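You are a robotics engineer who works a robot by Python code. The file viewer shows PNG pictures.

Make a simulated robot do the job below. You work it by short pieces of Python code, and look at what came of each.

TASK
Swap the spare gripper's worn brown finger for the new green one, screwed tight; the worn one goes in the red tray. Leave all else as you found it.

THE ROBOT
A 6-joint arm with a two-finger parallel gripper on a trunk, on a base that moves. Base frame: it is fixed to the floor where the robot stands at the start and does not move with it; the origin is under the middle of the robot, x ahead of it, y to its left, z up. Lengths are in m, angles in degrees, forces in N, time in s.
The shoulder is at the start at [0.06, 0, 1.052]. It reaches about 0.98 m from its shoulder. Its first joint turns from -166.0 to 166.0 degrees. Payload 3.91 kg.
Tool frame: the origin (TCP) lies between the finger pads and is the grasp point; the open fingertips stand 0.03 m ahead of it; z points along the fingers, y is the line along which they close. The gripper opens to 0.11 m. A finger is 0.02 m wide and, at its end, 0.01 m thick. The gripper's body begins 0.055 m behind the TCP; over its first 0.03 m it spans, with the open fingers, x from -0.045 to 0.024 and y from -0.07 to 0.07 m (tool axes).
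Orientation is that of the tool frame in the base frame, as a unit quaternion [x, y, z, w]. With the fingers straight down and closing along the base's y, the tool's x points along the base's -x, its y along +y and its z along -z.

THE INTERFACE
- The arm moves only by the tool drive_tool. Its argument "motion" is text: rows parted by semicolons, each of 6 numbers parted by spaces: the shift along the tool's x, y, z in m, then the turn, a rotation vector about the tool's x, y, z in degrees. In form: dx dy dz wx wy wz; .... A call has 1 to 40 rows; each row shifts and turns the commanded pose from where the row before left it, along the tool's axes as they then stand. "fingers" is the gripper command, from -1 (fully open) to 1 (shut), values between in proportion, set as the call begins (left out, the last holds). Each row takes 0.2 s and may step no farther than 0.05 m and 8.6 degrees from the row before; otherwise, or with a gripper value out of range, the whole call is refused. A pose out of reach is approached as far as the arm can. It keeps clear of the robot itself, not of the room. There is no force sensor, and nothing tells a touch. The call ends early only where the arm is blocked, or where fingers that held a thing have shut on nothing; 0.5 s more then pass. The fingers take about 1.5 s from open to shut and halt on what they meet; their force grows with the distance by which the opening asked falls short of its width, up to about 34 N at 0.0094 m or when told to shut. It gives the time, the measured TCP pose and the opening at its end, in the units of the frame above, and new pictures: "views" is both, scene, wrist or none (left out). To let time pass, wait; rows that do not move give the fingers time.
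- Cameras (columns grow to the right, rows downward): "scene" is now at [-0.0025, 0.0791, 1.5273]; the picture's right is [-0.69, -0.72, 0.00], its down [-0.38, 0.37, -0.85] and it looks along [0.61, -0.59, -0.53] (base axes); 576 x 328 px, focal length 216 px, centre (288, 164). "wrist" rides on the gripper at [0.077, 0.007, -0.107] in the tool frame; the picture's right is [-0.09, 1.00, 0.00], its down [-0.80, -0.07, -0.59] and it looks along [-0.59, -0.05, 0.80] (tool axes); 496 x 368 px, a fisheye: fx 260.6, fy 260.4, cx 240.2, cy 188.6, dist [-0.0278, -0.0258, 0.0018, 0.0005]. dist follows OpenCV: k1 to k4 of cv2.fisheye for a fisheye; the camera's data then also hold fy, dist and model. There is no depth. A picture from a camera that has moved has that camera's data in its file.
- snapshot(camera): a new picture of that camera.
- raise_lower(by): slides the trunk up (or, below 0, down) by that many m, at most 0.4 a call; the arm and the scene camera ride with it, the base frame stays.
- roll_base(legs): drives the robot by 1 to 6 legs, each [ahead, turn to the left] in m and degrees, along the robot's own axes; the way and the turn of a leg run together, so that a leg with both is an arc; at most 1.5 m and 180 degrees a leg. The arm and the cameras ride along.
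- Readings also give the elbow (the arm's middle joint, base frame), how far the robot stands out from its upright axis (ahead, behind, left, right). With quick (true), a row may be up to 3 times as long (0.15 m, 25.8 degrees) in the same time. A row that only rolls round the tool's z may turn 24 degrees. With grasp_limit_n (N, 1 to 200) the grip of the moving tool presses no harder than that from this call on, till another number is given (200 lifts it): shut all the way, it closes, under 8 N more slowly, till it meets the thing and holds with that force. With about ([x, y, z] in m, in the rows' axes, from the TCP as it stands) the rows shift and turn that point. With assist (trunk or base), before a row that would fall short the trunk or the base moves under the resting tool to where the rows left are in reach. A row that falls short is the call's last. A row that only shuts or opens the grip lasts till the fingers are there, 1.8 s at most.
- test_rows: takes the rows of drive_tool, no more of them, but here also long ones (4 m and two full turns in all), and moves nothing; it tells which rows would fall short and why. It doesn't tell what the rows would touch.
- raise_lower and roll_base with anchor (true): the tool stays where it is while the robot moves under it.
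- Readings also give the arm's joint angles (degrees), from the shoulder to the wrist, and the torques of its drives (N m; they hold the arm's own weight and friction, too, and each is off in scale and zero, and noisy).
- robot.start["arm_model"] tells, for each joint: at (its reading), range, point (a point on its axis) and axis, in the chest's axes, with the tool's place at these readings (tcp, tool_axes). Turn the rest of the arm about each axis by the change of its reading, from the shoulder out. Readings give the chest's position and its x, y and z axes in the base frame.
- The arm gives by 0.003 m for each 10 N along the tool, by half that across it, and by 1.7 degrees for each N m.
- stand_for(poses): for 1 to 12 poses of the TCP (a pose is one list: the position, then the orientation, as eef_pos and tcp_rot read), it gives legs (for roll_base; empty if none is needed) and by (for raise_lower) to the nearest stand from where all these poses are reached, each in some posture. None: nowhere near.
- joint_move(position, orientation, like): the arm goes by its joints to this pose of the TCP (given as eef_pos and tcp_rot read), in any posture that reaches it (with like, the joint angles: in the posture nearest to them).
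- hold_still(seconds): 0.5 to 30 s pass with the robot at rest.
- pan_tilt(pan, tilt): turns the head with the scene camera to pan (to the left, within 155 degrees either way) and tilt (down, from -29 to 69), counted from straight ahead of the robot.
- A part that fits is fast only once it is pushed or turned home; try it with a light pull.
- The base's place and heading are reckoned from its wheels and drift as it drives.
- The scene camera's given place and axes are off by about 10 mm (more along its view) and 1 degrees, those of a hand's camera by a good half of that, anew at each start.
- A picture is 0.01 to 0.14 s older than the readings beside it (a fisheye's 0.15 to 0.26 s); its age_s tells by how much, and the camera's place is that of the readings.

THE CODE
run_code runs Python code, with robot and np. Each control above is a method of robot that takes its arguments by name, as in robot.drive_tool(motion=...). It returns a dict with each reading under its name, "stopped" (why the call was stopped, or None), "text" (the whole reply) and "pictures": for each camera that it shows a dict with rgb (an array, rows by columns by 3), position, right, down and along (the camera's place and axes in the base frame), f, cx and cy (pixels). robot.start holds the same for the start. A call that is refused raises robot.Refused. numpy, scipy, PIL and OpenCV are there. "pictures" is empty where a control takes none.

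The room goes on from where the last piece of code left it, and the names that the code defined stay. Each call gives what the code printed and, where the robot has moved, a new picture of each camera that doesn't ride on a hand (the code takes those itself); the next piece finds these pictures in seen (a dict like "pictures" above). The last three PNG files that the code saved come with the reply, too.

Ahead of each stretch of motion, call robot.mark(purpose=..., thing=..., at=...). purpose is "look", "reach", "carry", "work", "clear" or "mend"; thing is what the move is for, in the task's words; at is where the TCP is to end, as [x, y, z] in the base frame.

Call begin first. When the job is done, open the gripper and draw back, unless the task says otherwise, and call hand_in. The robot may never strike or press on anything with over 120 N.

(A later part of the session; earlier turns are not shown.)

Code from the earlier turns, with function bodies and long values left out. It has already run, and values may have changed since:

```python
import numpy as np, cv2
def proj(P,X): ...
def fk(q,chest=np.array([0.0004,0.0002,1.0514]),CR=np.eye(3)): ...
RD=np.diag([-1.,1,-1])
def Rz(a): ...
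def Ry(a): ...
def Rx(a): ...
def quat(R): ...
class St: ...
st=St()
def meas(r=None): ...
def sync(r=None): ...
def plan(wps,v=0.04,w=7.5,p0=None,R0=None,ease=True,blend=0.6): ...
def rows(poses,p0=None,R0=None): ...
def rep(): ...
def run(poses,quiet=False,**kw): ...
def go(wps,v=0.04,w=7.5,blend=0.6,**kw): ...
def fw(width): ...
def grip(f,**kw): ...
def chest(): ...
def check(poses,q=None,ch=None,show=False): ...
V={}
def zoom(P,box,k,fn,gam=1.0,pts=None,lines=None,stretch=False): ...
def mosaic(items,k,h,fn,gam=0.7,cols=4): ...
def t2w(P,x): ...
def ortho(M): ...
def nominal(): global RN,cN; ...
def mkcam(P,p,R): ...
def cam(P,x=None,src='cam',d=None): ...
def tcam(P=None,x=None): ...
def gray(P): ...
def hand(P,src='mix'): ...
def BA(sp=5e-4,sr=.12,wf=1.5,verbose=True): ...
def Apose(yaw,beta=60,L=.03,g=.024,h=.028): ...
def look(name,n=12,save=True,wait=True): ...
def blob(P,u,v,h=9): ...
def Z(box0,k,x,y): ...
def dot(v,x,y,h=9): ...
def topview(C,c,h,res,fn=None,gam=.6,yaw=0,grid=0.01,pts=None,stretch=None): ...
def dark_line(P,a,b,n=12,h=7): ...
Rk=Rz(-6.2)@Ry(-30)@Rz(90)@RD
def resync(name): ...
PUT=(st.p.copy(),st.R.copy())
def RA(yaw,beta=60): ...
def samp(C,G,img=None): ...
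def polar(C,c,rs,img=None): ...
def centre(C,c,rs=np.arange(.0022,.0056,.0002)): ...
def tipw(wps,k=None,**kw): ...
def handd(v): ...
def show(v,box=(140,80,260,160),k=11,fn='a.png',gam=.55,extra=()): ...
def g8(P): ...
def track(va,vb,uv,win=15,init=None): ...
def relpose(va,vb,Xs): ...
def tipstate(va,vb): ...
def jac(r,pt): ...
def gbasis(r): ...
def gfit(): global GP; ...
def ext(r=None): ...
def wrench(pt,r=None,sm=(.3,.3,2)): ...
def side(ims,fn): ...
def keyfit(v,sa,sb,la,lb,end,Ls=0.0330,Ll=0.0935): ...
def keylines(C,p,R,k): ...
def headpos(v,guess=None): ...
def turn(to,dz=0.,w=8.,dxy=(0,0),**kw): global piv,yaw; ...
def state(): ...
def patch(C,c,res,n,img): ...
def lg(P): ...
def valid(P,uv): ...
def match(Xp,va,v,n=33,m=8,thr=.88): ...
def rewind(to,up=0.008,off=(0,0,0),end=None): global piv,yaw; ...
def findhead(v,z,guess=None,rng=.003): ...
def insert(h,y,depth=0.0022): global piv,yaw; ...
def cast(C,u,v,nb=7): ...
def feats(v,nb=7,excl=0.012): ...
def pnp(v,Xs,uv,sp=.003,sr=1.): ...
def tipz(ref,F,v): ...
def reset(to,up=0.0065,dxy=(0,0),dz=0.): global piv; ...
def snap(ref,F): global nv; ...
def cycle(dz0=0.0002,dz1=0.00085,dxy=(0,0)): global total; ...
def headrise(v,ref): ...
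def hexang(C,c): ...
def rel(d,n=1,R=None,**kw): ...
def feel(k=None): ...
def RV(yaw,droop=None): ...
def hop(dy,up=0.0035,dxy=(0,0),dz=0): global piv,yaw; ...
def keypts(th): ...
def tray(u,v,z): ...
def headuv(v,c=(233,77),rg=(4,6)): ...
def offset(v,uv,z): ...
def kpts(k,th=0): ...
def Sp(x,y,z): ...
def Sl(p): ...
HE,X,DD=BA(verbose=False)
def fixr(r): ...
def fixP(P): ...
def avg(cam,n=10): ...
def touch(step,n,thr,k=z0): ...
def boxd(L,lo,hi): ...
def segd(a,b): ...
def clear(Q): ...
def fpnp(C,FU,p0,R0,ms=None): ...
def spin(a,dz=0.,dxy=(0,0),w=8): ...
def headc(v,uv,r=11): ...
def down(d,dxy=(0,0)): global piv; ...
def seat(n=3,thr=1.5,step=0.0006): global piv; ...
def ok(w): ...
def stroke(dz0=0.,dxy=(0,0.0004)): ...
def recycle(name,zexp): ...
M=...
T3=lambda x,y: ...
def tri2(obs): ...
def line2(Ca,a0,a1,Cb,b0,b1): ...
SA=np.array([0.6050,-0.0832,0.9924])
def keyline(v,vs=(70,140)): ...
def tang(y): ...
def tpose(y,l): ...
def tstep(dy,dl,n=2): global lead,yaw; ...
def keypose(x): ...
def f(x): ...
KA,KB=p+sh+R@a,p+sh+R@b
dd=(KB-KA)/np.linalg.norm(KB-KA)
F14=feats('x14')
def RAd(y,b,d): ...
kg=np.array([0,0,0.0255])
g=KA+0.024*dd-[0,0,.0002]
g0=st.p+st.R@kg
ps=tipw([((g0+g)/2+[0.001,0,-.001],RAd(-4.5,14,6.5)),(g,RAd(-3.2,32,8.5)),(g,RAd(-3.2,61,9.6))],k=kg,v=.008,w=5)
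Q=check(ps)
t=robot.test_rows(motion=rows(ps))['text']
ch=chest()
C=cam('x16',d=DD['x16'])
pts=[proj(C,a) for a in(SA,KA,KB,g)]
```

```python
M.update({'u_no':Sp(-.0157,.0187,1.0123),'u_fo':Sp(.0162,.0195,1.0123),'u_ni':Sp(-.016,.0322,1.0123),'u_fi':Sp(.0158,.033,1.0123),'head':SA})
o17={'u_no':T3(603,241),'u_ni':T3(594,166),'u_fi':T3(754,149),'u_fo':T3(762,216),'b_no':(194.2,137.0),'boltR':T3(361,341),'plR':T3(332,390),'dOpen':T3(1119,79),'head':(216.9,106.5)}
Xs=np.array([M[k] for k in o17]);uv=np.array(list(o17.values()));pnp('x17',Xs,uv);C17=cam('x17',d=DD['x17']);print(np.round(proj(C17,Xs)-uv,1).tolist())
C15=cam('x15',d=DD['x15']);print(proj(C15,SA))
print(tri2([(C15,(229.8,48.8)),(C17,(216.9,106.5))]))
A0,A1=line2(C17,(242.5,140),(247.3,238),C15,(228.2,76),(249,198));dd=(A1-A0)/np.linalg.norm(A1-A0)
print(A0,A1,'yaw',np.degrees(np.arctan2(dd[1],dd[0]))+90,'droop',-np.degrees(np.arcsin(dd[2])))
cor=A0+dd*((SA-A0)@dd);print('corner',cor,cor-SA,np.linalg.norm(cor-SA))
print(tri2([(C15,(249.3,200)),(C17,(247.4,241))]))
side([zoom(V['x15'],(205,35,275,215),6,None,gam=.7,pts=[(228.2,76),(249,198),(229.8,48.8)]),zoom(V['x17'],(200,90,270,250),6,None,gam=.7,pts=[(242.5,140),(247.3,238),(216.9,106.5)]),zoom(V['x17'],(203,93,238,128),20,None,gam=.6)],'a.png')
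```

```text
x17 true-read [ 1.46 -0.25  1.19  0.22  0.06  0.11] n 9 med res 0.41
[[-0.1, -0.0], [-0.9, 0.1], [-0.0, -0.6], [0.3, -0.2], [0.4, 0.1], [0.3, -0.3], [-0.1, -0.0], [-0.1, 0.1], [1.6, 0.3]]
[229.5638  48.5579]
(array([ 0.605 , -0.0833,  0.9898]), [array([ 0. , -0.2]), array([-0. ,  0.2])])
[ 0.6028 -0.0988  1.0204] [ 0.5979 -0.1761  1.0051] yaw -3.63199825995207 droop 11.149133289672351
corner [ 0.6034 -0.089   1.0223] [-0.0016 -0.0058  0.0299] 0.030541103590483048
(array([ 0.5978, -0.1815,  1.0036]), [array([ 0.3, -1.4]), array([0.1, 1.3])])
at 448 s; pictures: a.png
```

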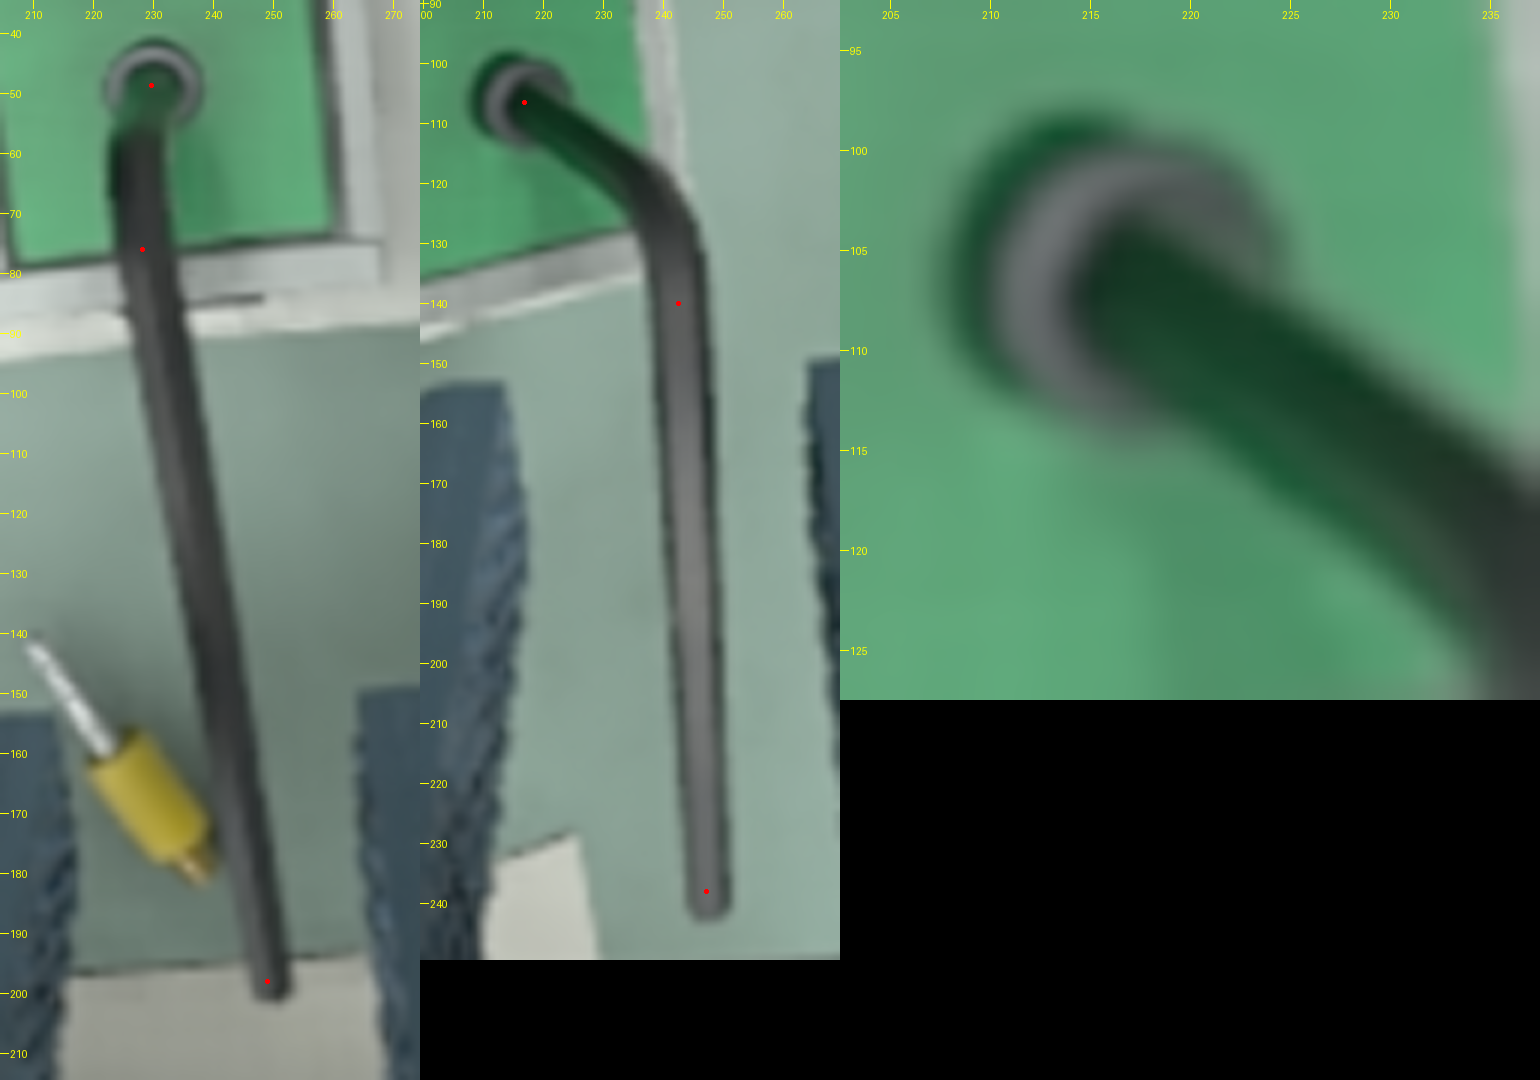

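```python
resync('x17');g=cor+0.032*dd;KY,KD=-3.6,11.3
ps=tipw([(g,RAd(KY,61.5,KD))],k=kg,v=.008,w=5)
Q=check(ps);clear(Q);t=robot.test_rows(motion=rows(ps))['text'];print(t)
if 'would fall short: row' not in t:
    run(ps);look('x18',30);feel(kg)
    DD['x18']=DD['x17'];C=cam('x18',d=DD['x18'])
    zoom(V['x18'],(140,70,300,250),6,'a.png',gam=.7,pts=[proj(C,a) for a in(SA,cor,A1,g)],lines=[[proj(tcam(),np.array([x,0,.0255])) for x in np.linspace(.032,-.06,9)]])
```

```text
ik err 0.0000 margin [140.  64.  99.  19. 157.  64.  66.] last [-24. -20.   0. 128.  -3.  10. 106.] maxstep 6.5
clear fingers/body/cam/wrist/forearm/upper [0.129 0.093 0.173 0.11  0.152 0.251] [3 2 0 0 0 0]
every row is in reach
t 449.6 p [ 0.5781 -0.1211  1.0284] err mm [-0.8  0.2  0.3] rot [-0.12 -0.03  0.04] w 0.0279 stop None
   q [-24.6, -20.5, 0.0, 128.3, -5.0, 10.0, 108.0] tq [-0.03, -3.1, 0.44, -9.82, 0.17, -1.04, -0.01] chest [ 0.0802 -0.1213  0.812 ]
t 450.1 read [ -4.1 -37.5  23.8] W [-0.55 -0.52 -0.92 -0.01 -0.28 -0.01] g 0.0279 None
at 450 s; pictures: scene, w.png, a.png
```

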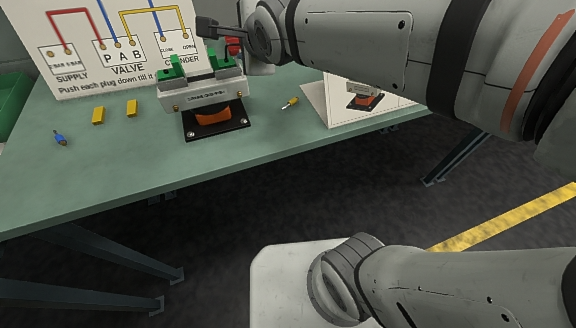

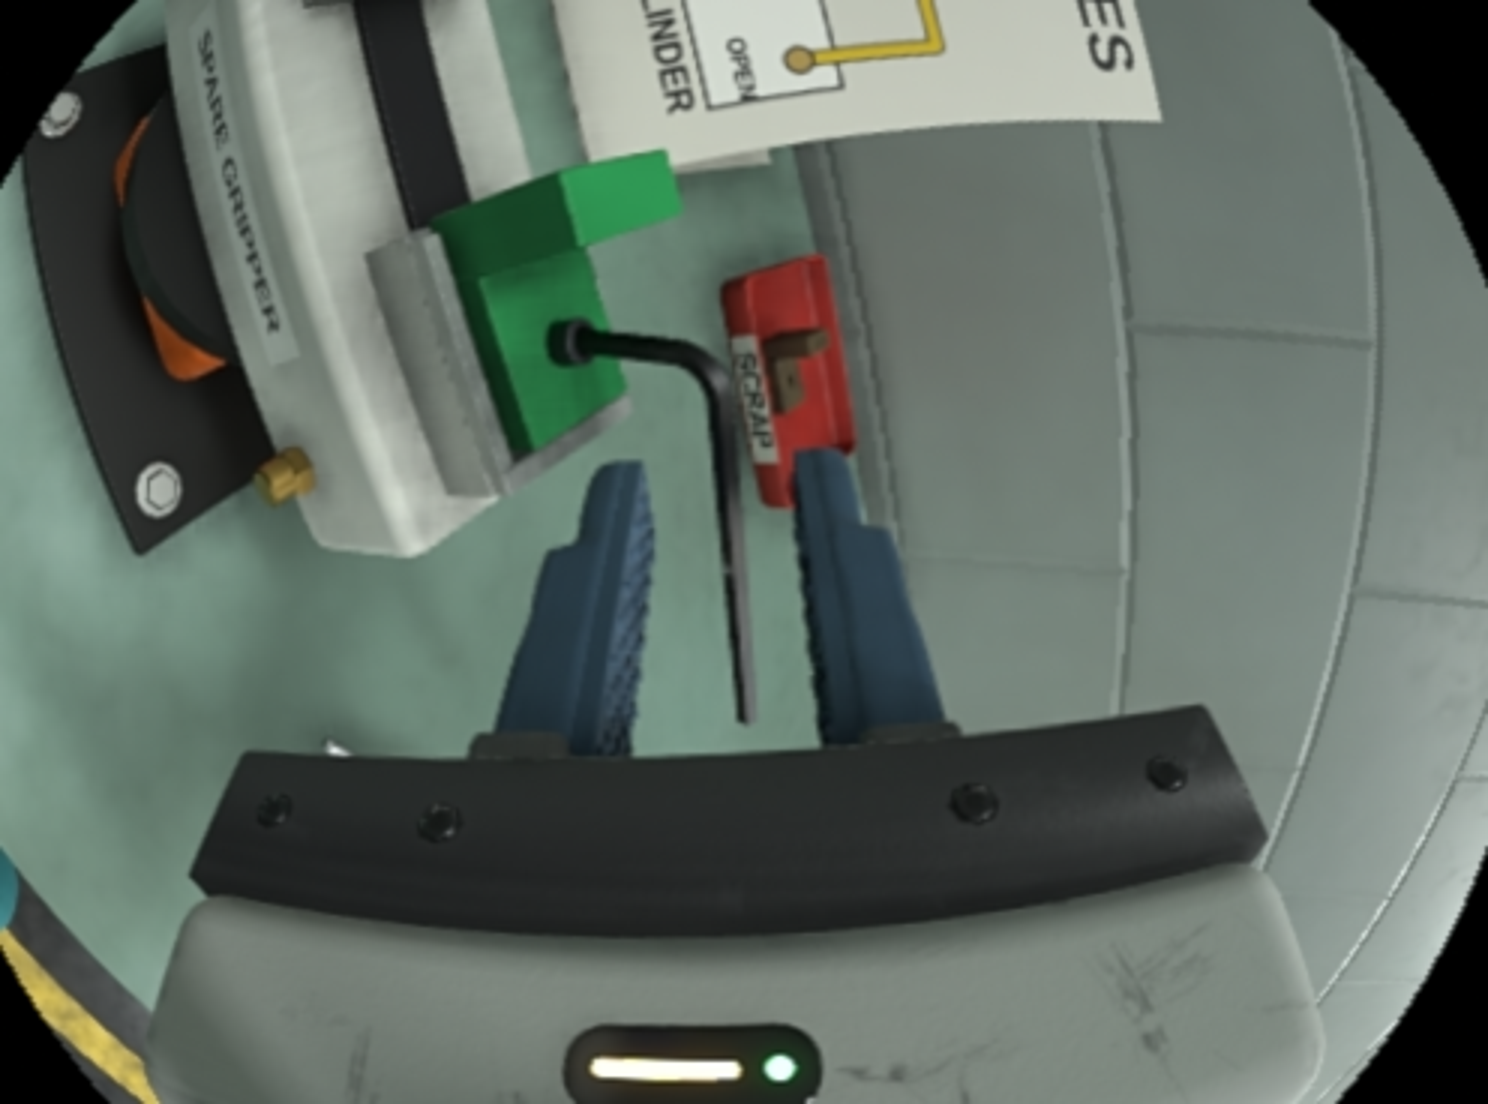

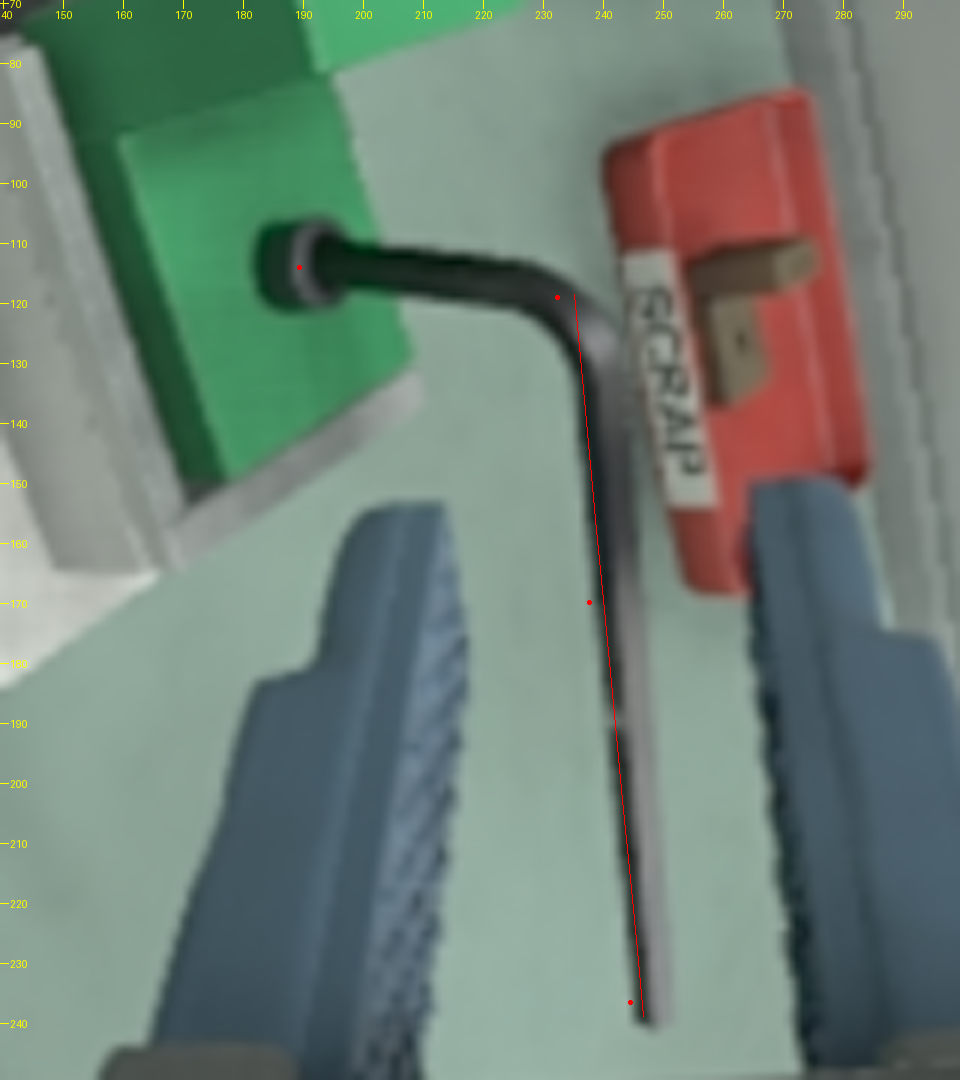

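```python
run([(st.p+st.R@[0,0.0012,0],st.R)],fingers=1,quiet=True);grip(1,quiet=True);look('x19',30,save=False);feel(kg)
side([zoom(V['s2'],(155,92,205,137),12,None,gam=.6),zoom(V['s9'],(168,92,218,137),12,None,gam=.6),zoom(V['x19'],(168,92,218,137),12,None,gam=.6)],'a.png')
side([zoom(V[v],(150,70,300,250),5,None,gam=.7) for v in('s9','x19')],'b.png')
```

```text
t 451.6 read [ -4.4 -36.6  24.3] W [ 0.93 -0.25  0.03  0.02  0.06  0.12] g 0.0043 None
at 452 s; pictures: scene, a.png, b.png
```

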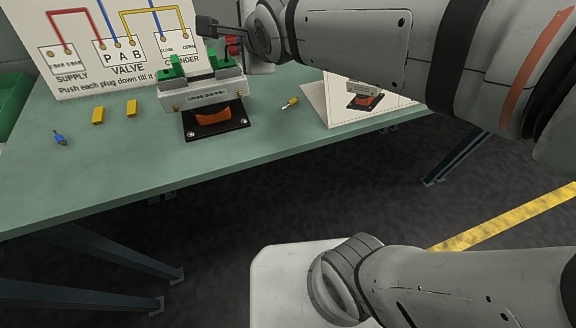

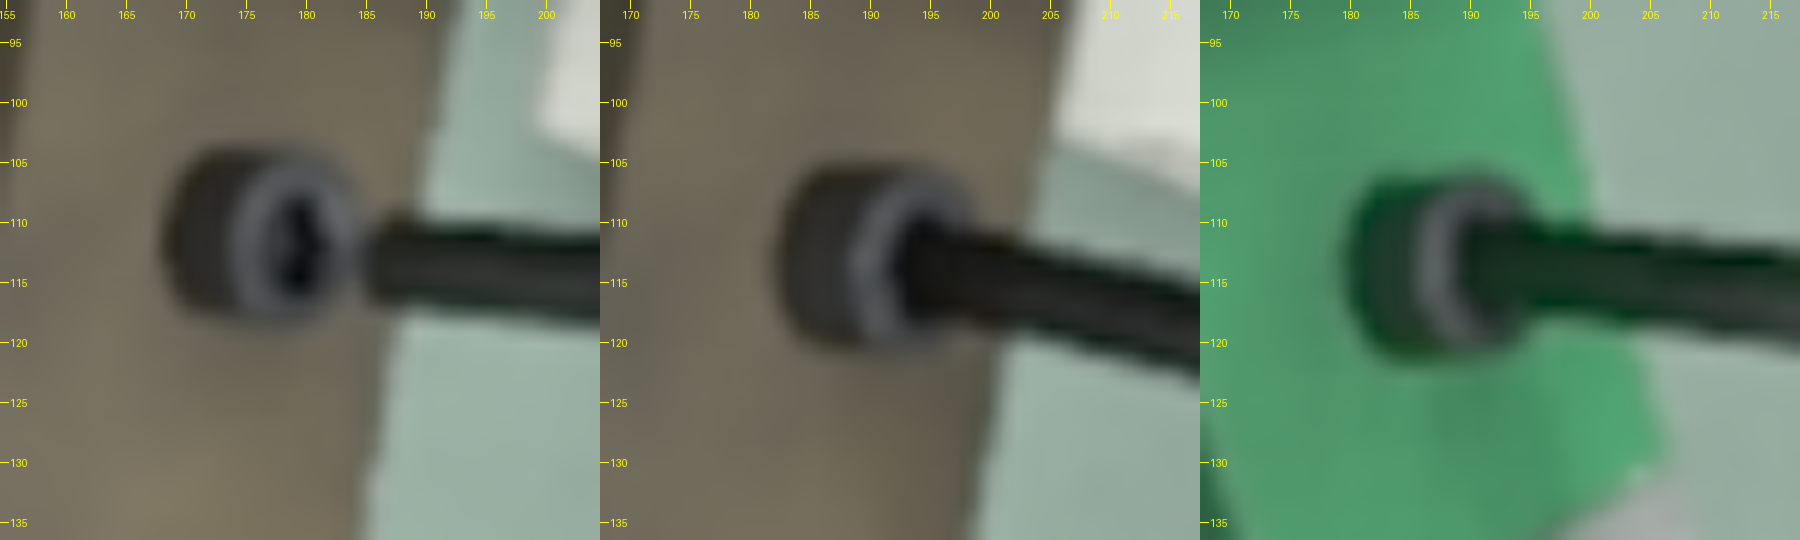

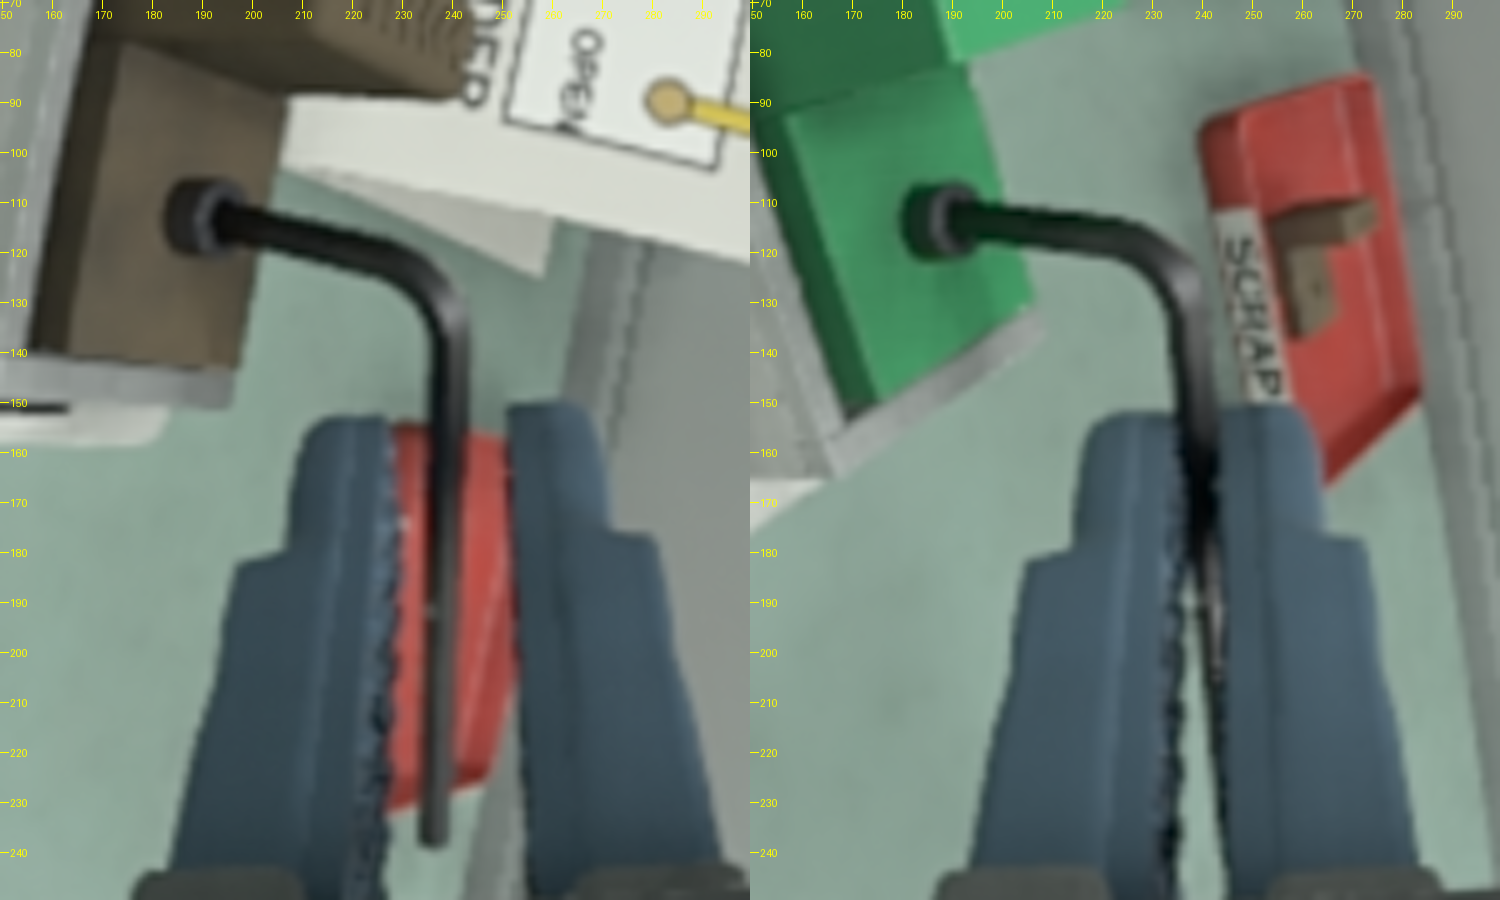

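```python
ks=np.array([0.032,-0.0278,0.0408]);s0=st.p+st.R@ks
up=[(s0+[0,0,z]-RAd(KY,60.5,d_)@ks,RAd(KY,60.5,d_)) for z,d_ in[(0,9.5),(0.0003,6.5),(.001,3.5),(.003,1.5),(.006,0.5),(.010,0),(.013,0)]]
def RP(b,r): return Rz(-6.2)@Ry(-b)@Rz(r)@RD
pre=PUT[0]+np.array([-0.010,0,0.030])
wps=[(up[-1][0]+[0.012,0,0.035],RP(52,-84)),(np.array([0.625,-0.06,1.11]),RP(34,-40)),(np.array([0.655,0.10,1.10]),RP(30,50)),(np.array([0.670,0.205,1.02]),Rk),(pre,Rk)]
car=plan(wps,v=.035,w=8,p0=up[-1][0],R0=up[-1][1])
Q=check(up+car);clear(Q);print(len(car),robot.test_rows(motion=rows((up[-1:]+car)[:40]))['text'])
import itertools
def boxpts(a,b,n=5): return np.array(list(itertools.product(*[np.linspace(a[i],b[i],n) for i in range(3)])))
parts={'key':np.array([[x,0,.0255] for x in np.linspace(-.062,.032,10)]+[[.032,-.029,.042]]),'fing':boxpts((-.012,-.025,-.055),(.012,.025,.03)),'body':boxpts((-.045,-.07,-.135),(.03,.07,-.055)),'cam':boxpts((.03,-.015,-.17),(.105,.03,-.085))}
def spared(P):
    L=np.array([Sl(p) for p in P]);return min(boxd(L,(-.036,-.036,.85),(.036,.162,.963)),boxd(L,(-.022,-.025,.85),(.022,.15,.993)),boxd(L,(-.017,.018,.85),(.017,.107,1.013)))
for n,P in parts.items(): d_=[spared(p+P@R.T) for p,R in car];print(n,np.round(d_,3))
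```

```text
ik err 0.0000 margin [104.  64.  99.  20. 129.  42.  42.] last [-59.  27.   0.  79. -25.  55. -35.] maxstep 11.3
clear fingers/body/cam/wrist/forearm/upper [0.093 0.098 0.182 0.126 0.179 0.227] [34  0  0  0  0 34]
28 every row is in reach
key [0.02  0.024 0.026 0.026 0.027 0.03  0.034 0.037 0.038 0.038 0.038 0.039 0.04  0.042 0.045 0.048 0.053 0.06  0.069 0.069 0.068 0.076 0.09  0.096 0.099 0.101 0.103 0.104]
fing [0.033 0.047 0.049 0.048 0.049 0.051 0.054 0.057 0.058 0.059 0.059 0.061 0.062 0.061 0.063 0.067 0.073 0.076 0.077 0.079 0.083 0.093 0.104 0.111 0.117 0.117 0.116 0.116]
body [0.086 0.095 0.1   0.103 0.107 0.111 0.115 0.119 0.119 0.118 0.119 0.12  0.123 0.123 0.123 0.125 0.127 0.131 0.133 0.129 0.122 0.119 0.119 0.117 0.109 0.1   0.098 0.098]
cam [0.115 0.124 0.13  0.132 0.136 0.139 0.143 0.145 0.145 0.144 0.143 0.142 0.141 0.14  0.14  0.139 0.138 0.137 0.134 0.126 0.116 0.108 0.103 0.09  0.07  0.046 0.035 0.025]
at 452 s; pictures: scene
```

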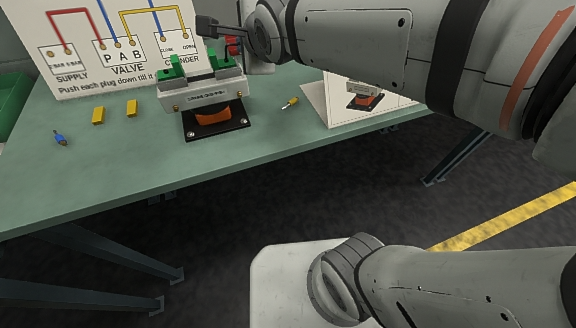

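```python
robot.mark(purpose='carry',thing='hex key back to its yellow blocks',at=list(PUT[0]))
run(up);look('x20',40);feel(kg)
side([zoom(V['s2'],(150,85,210,140),12,None,gam=.6),zoom(V['x20'],(140,85,200,140),12,None,gam=.6)],'a.png')
```

```text
t 453.4 p [ 0.5792 -0.1134  1.048 ] err mm [-1.6  0.2 -1.6] rot [-0.19 -0.28 -0.26] w 0.0043 stop None
   q [-30.3, -20.0, 0.0, 123.9, -36.1, 19.6, 130.7] tq [0.26, -3.89, 0.64, -9.37, -0.28, -0.96, 0.07] chest [ 0.0802 -0.1213  0.812 ]
t 453.9 read [ -3.5 -32.2  42.9] W [ 0.72 -0.2  -0.65  0.06 -0.    0.08] g 0.0043 None
at 454 s; pictures: scene, w.png, a.png
```

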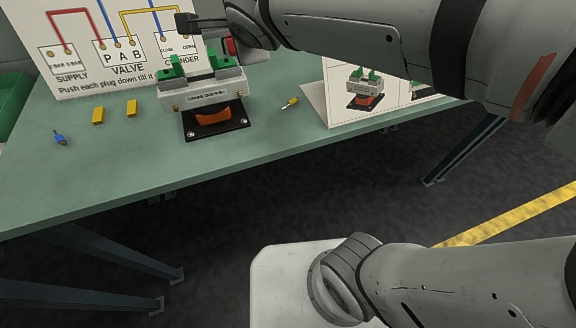

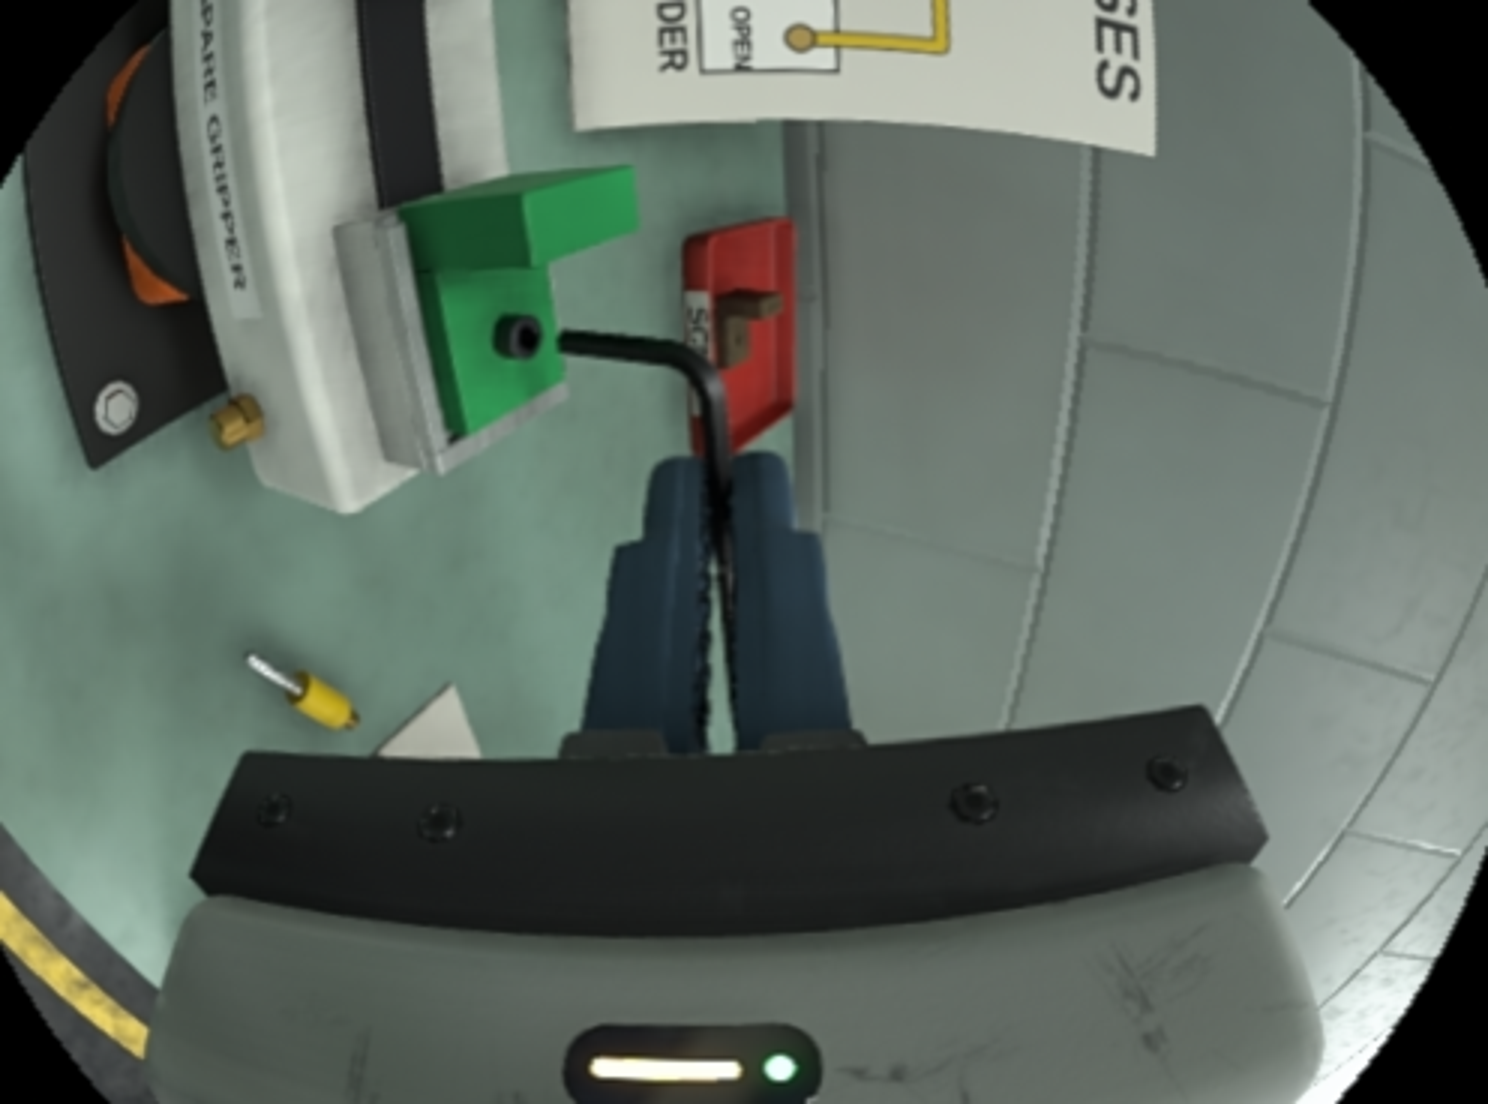

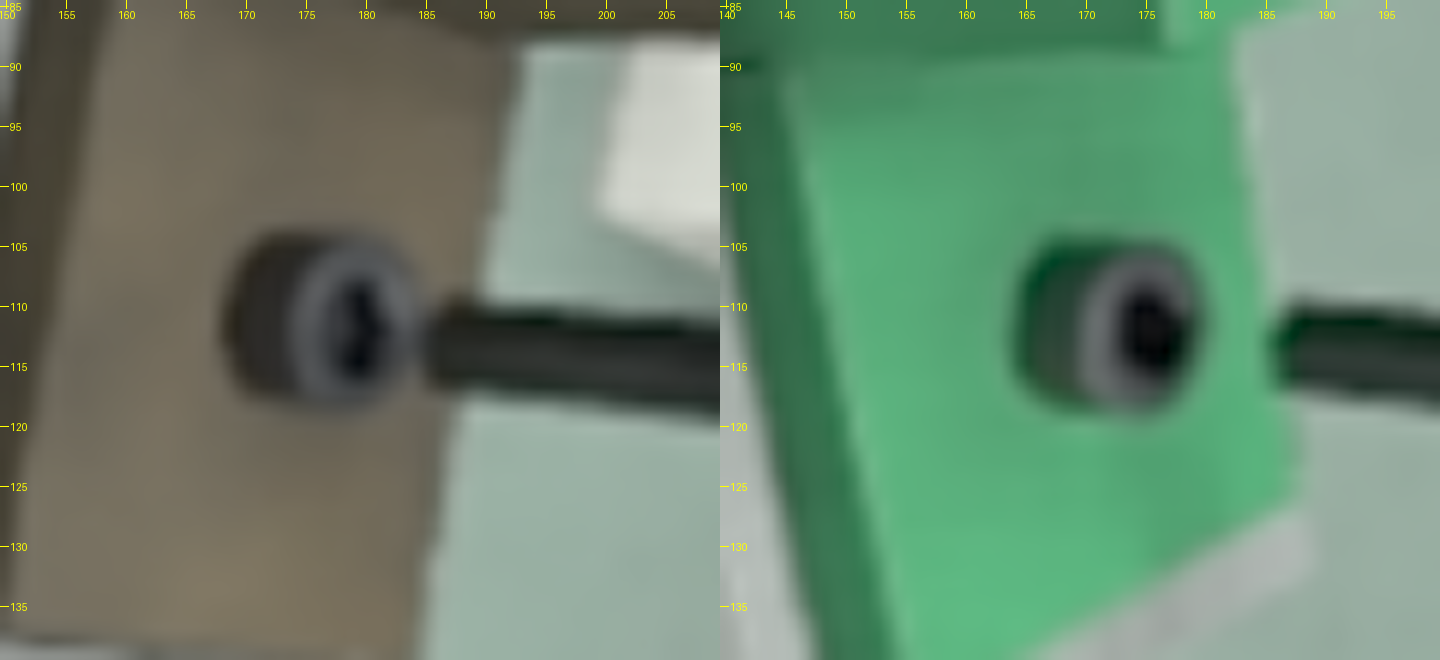

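```python
run(car);look('y1',30);feel(kg)
C=cam('y1');pts=[proj(C,np.array(X[k])) for k in('R_nl','R_fl','R_fr','R_nr','L_nl','L_nr','L_fl','L_fr','boltL','plL','c1','c3','dA')]
side([zoom(V['y1'],(100,0,400,260),3,None,gam=.8,pts=pts),zoom(V['k2'],(100,0,400,260),3,None,gam=.8)],'a.png')
zoom(V['k3'],(100,0,400,260),4,'b.png',gam=.8);print(DD.get('k2'),DD.get('k3'),hand(V['k3'])[0],PUT[0])
```

```text
t 460.0 p [0.6962 0.1991 0.9127] err mm [-2.8  0.3 -0.6] rot [-0.18 -0.11 -0.19] w 0.0043 stop None
   q [-59.1, 26.4, 0.0, 79.3, -25.7, 54.6, -34.4] tq [-0.12, -20.19, 0.63, -9.1, -0.32, -0.37, 0.02] chest [ 0.0803 -0.1213  0.812 ]
t 460.5 read [ 103.9  280.5 -101.6] W [-0.32  0.32 -0.5  -0.02 -0.04 -0.02] g 0.0043 None
[-0.0005 -0.0001 -0.     -0.     -0.0008  0.0005] [-0.0002 -0.0002  0.0001 -0.0001 -0.0002  0.    ] [0.709  0.1992 0.8833] [0.709  0.1989 0.8833]
at 460 s; pictures: scene, w.png, a.png, b.png
```

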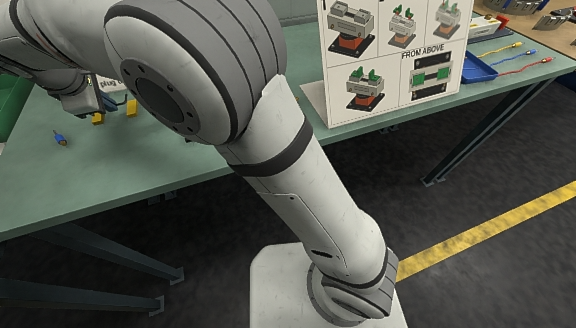

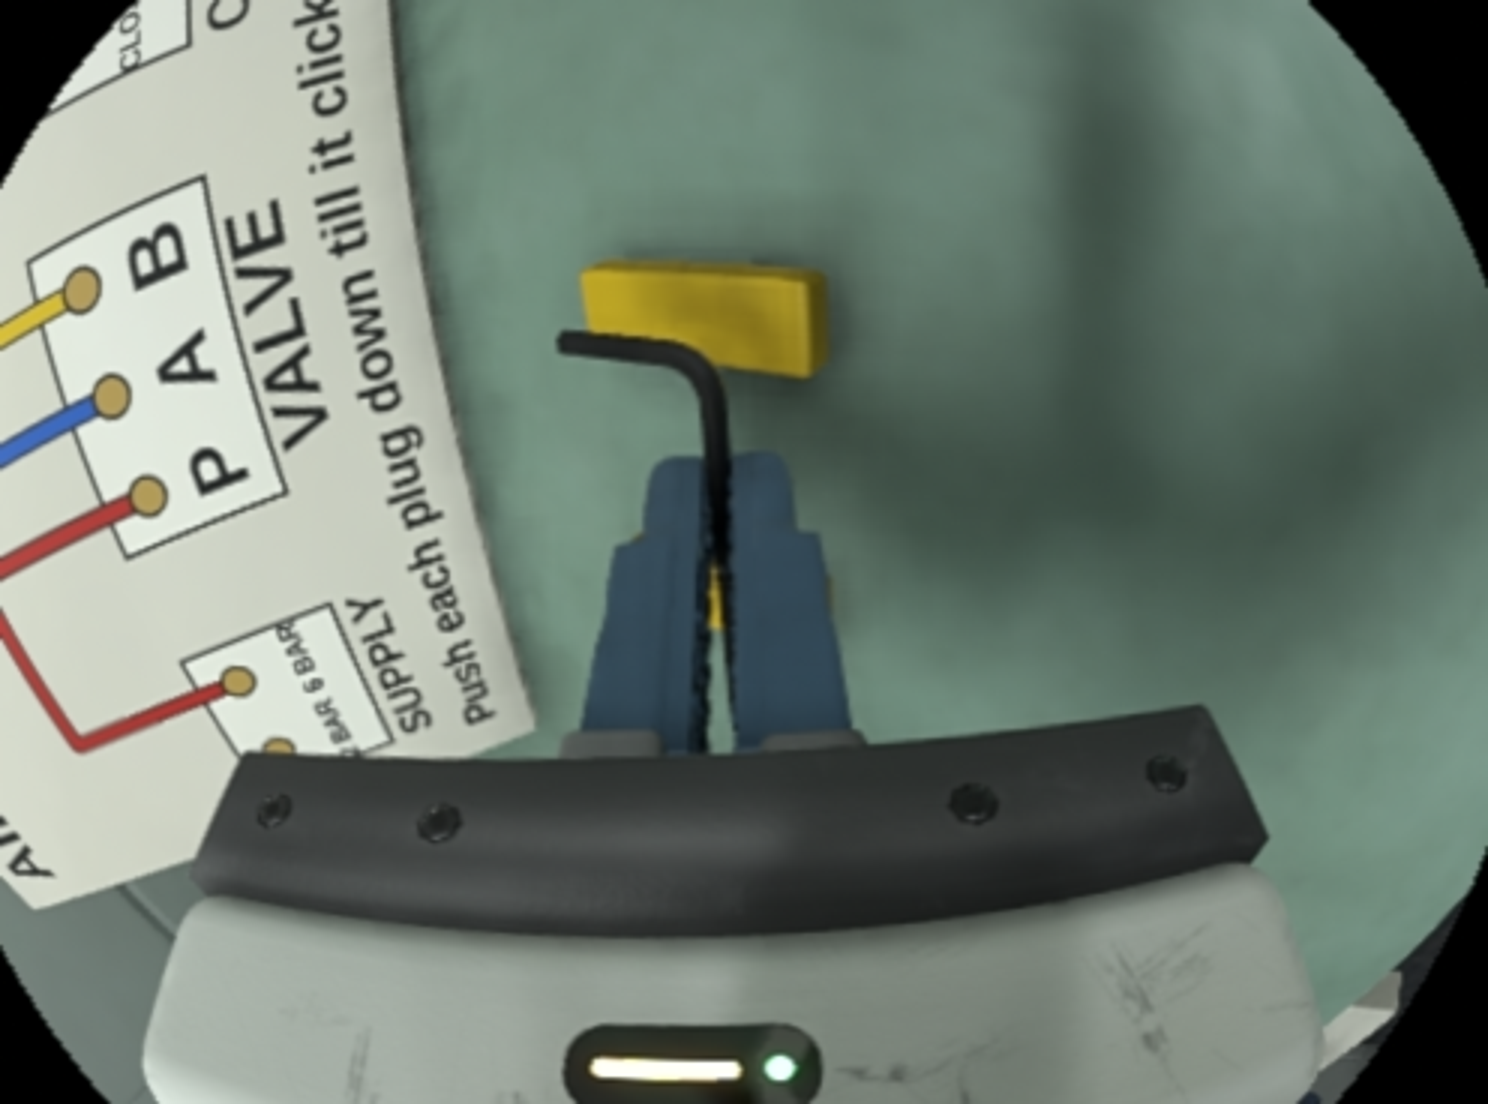

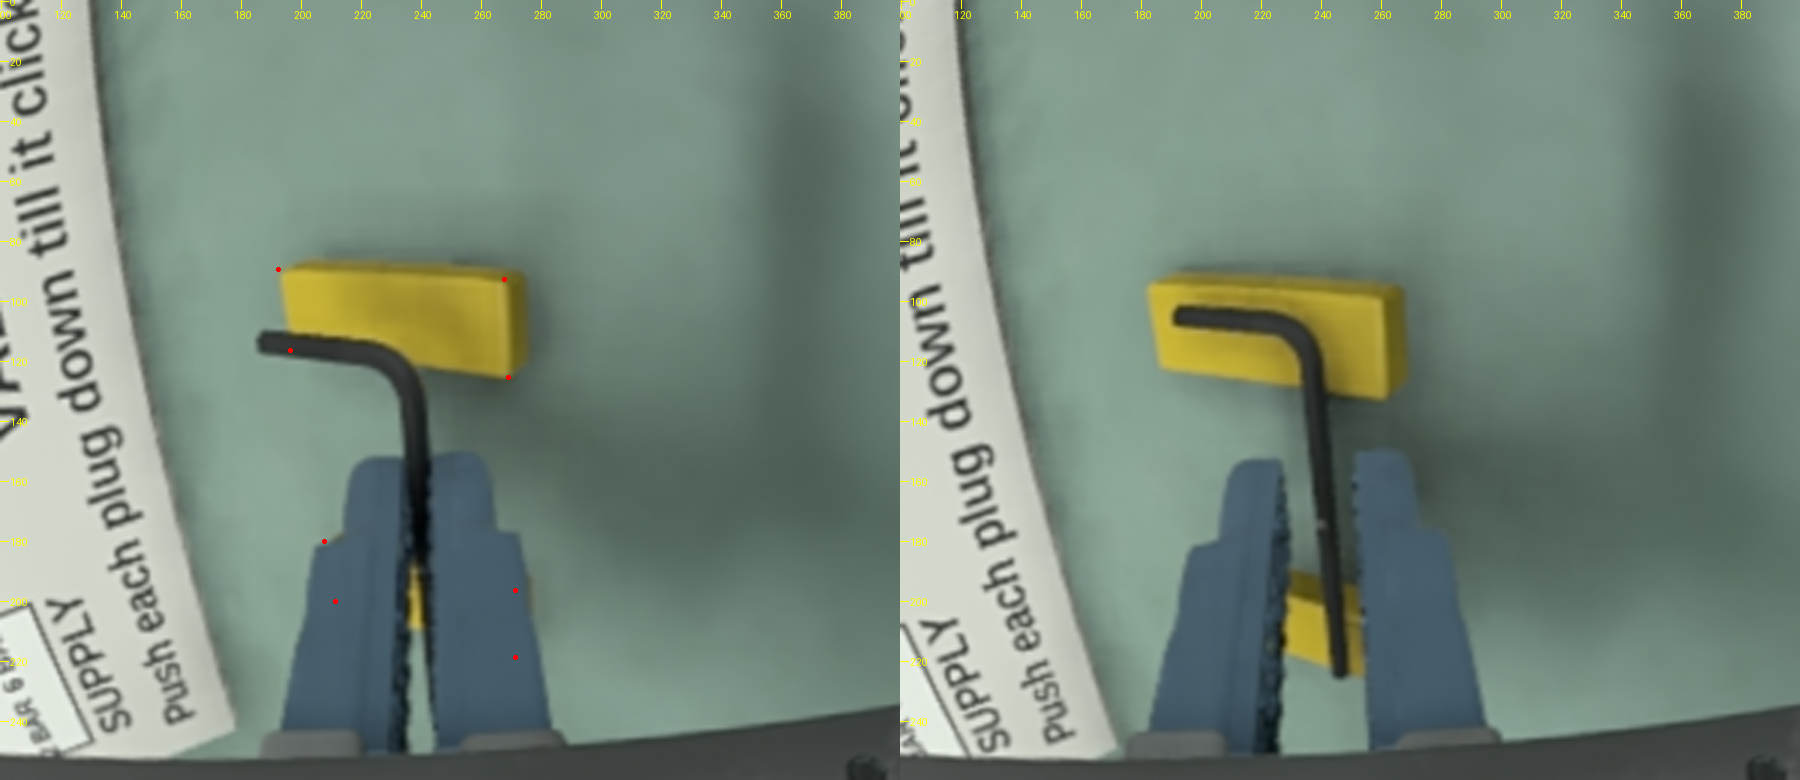

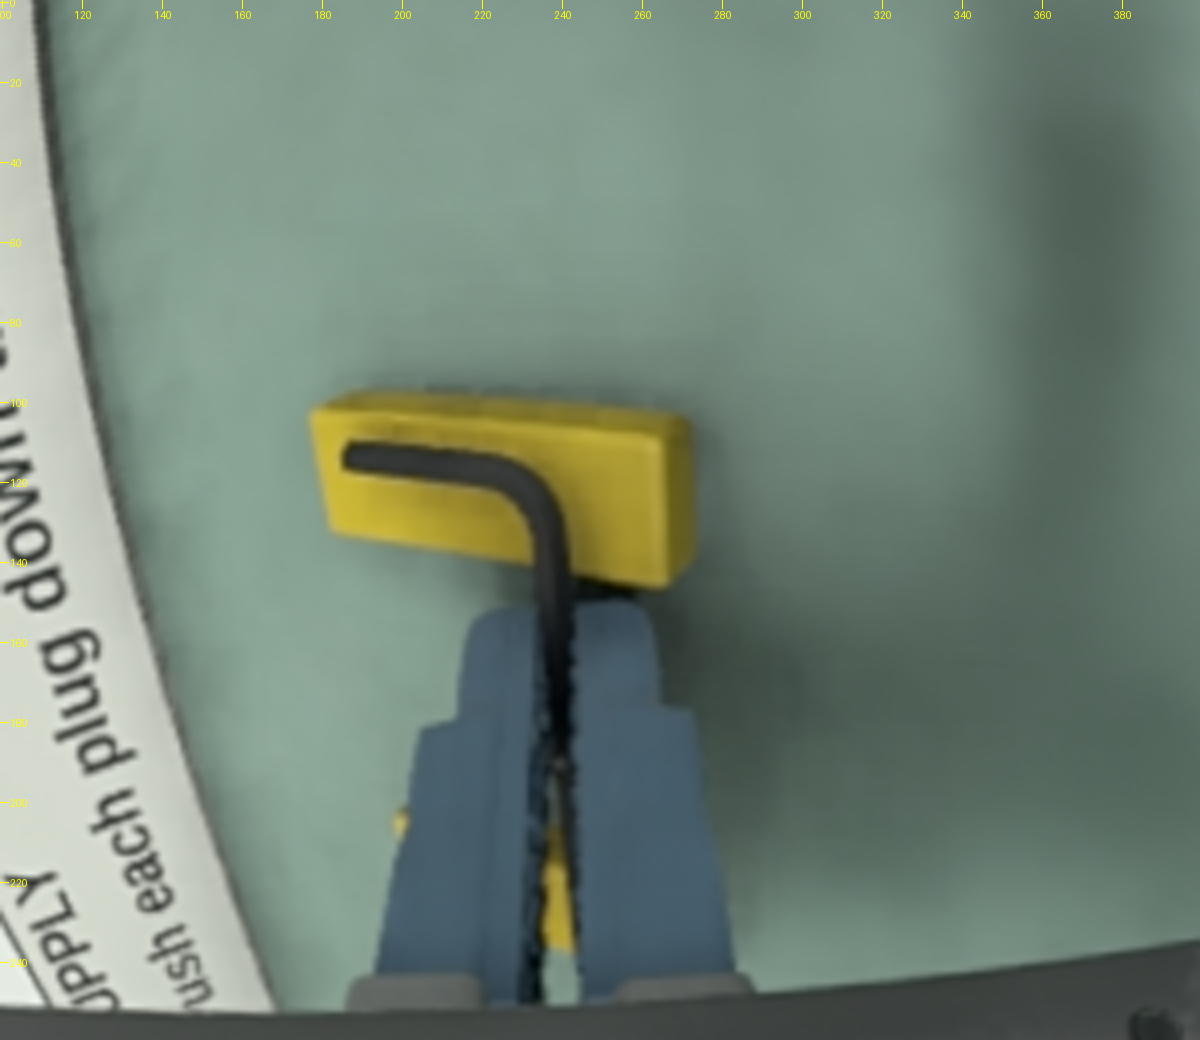

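```python
DD['y1']=np.array([0.0006,0,0,0,0,0]);resync('y1')
go([(PUT[0]+[0,0,.009],Rk),(PUT[0]+[0,0,.0015],Rk)],v=.006,quiet=True)
w=touch(0.0009,4,1.0,kg)
look('y2',20,save=False);feel(kg)
side([zoom(V[v],(160,80,300,250),6,None,gam=.8) for v in('k3','y2')],'a.png')
```

```text
t 462.1 read [ 117.8  279.1 -129. ] W [ 1.82 -0.56  4.37  0.04  0.09  0.03] g 0.0043 None
t 462.6 read [ 117.3  279.2 -129. ] W [ 1.92 -1.17  4.38  0.11  0.11 -0.05] g 0.0043 None
at 463 s; pictures: scene, a.png
```

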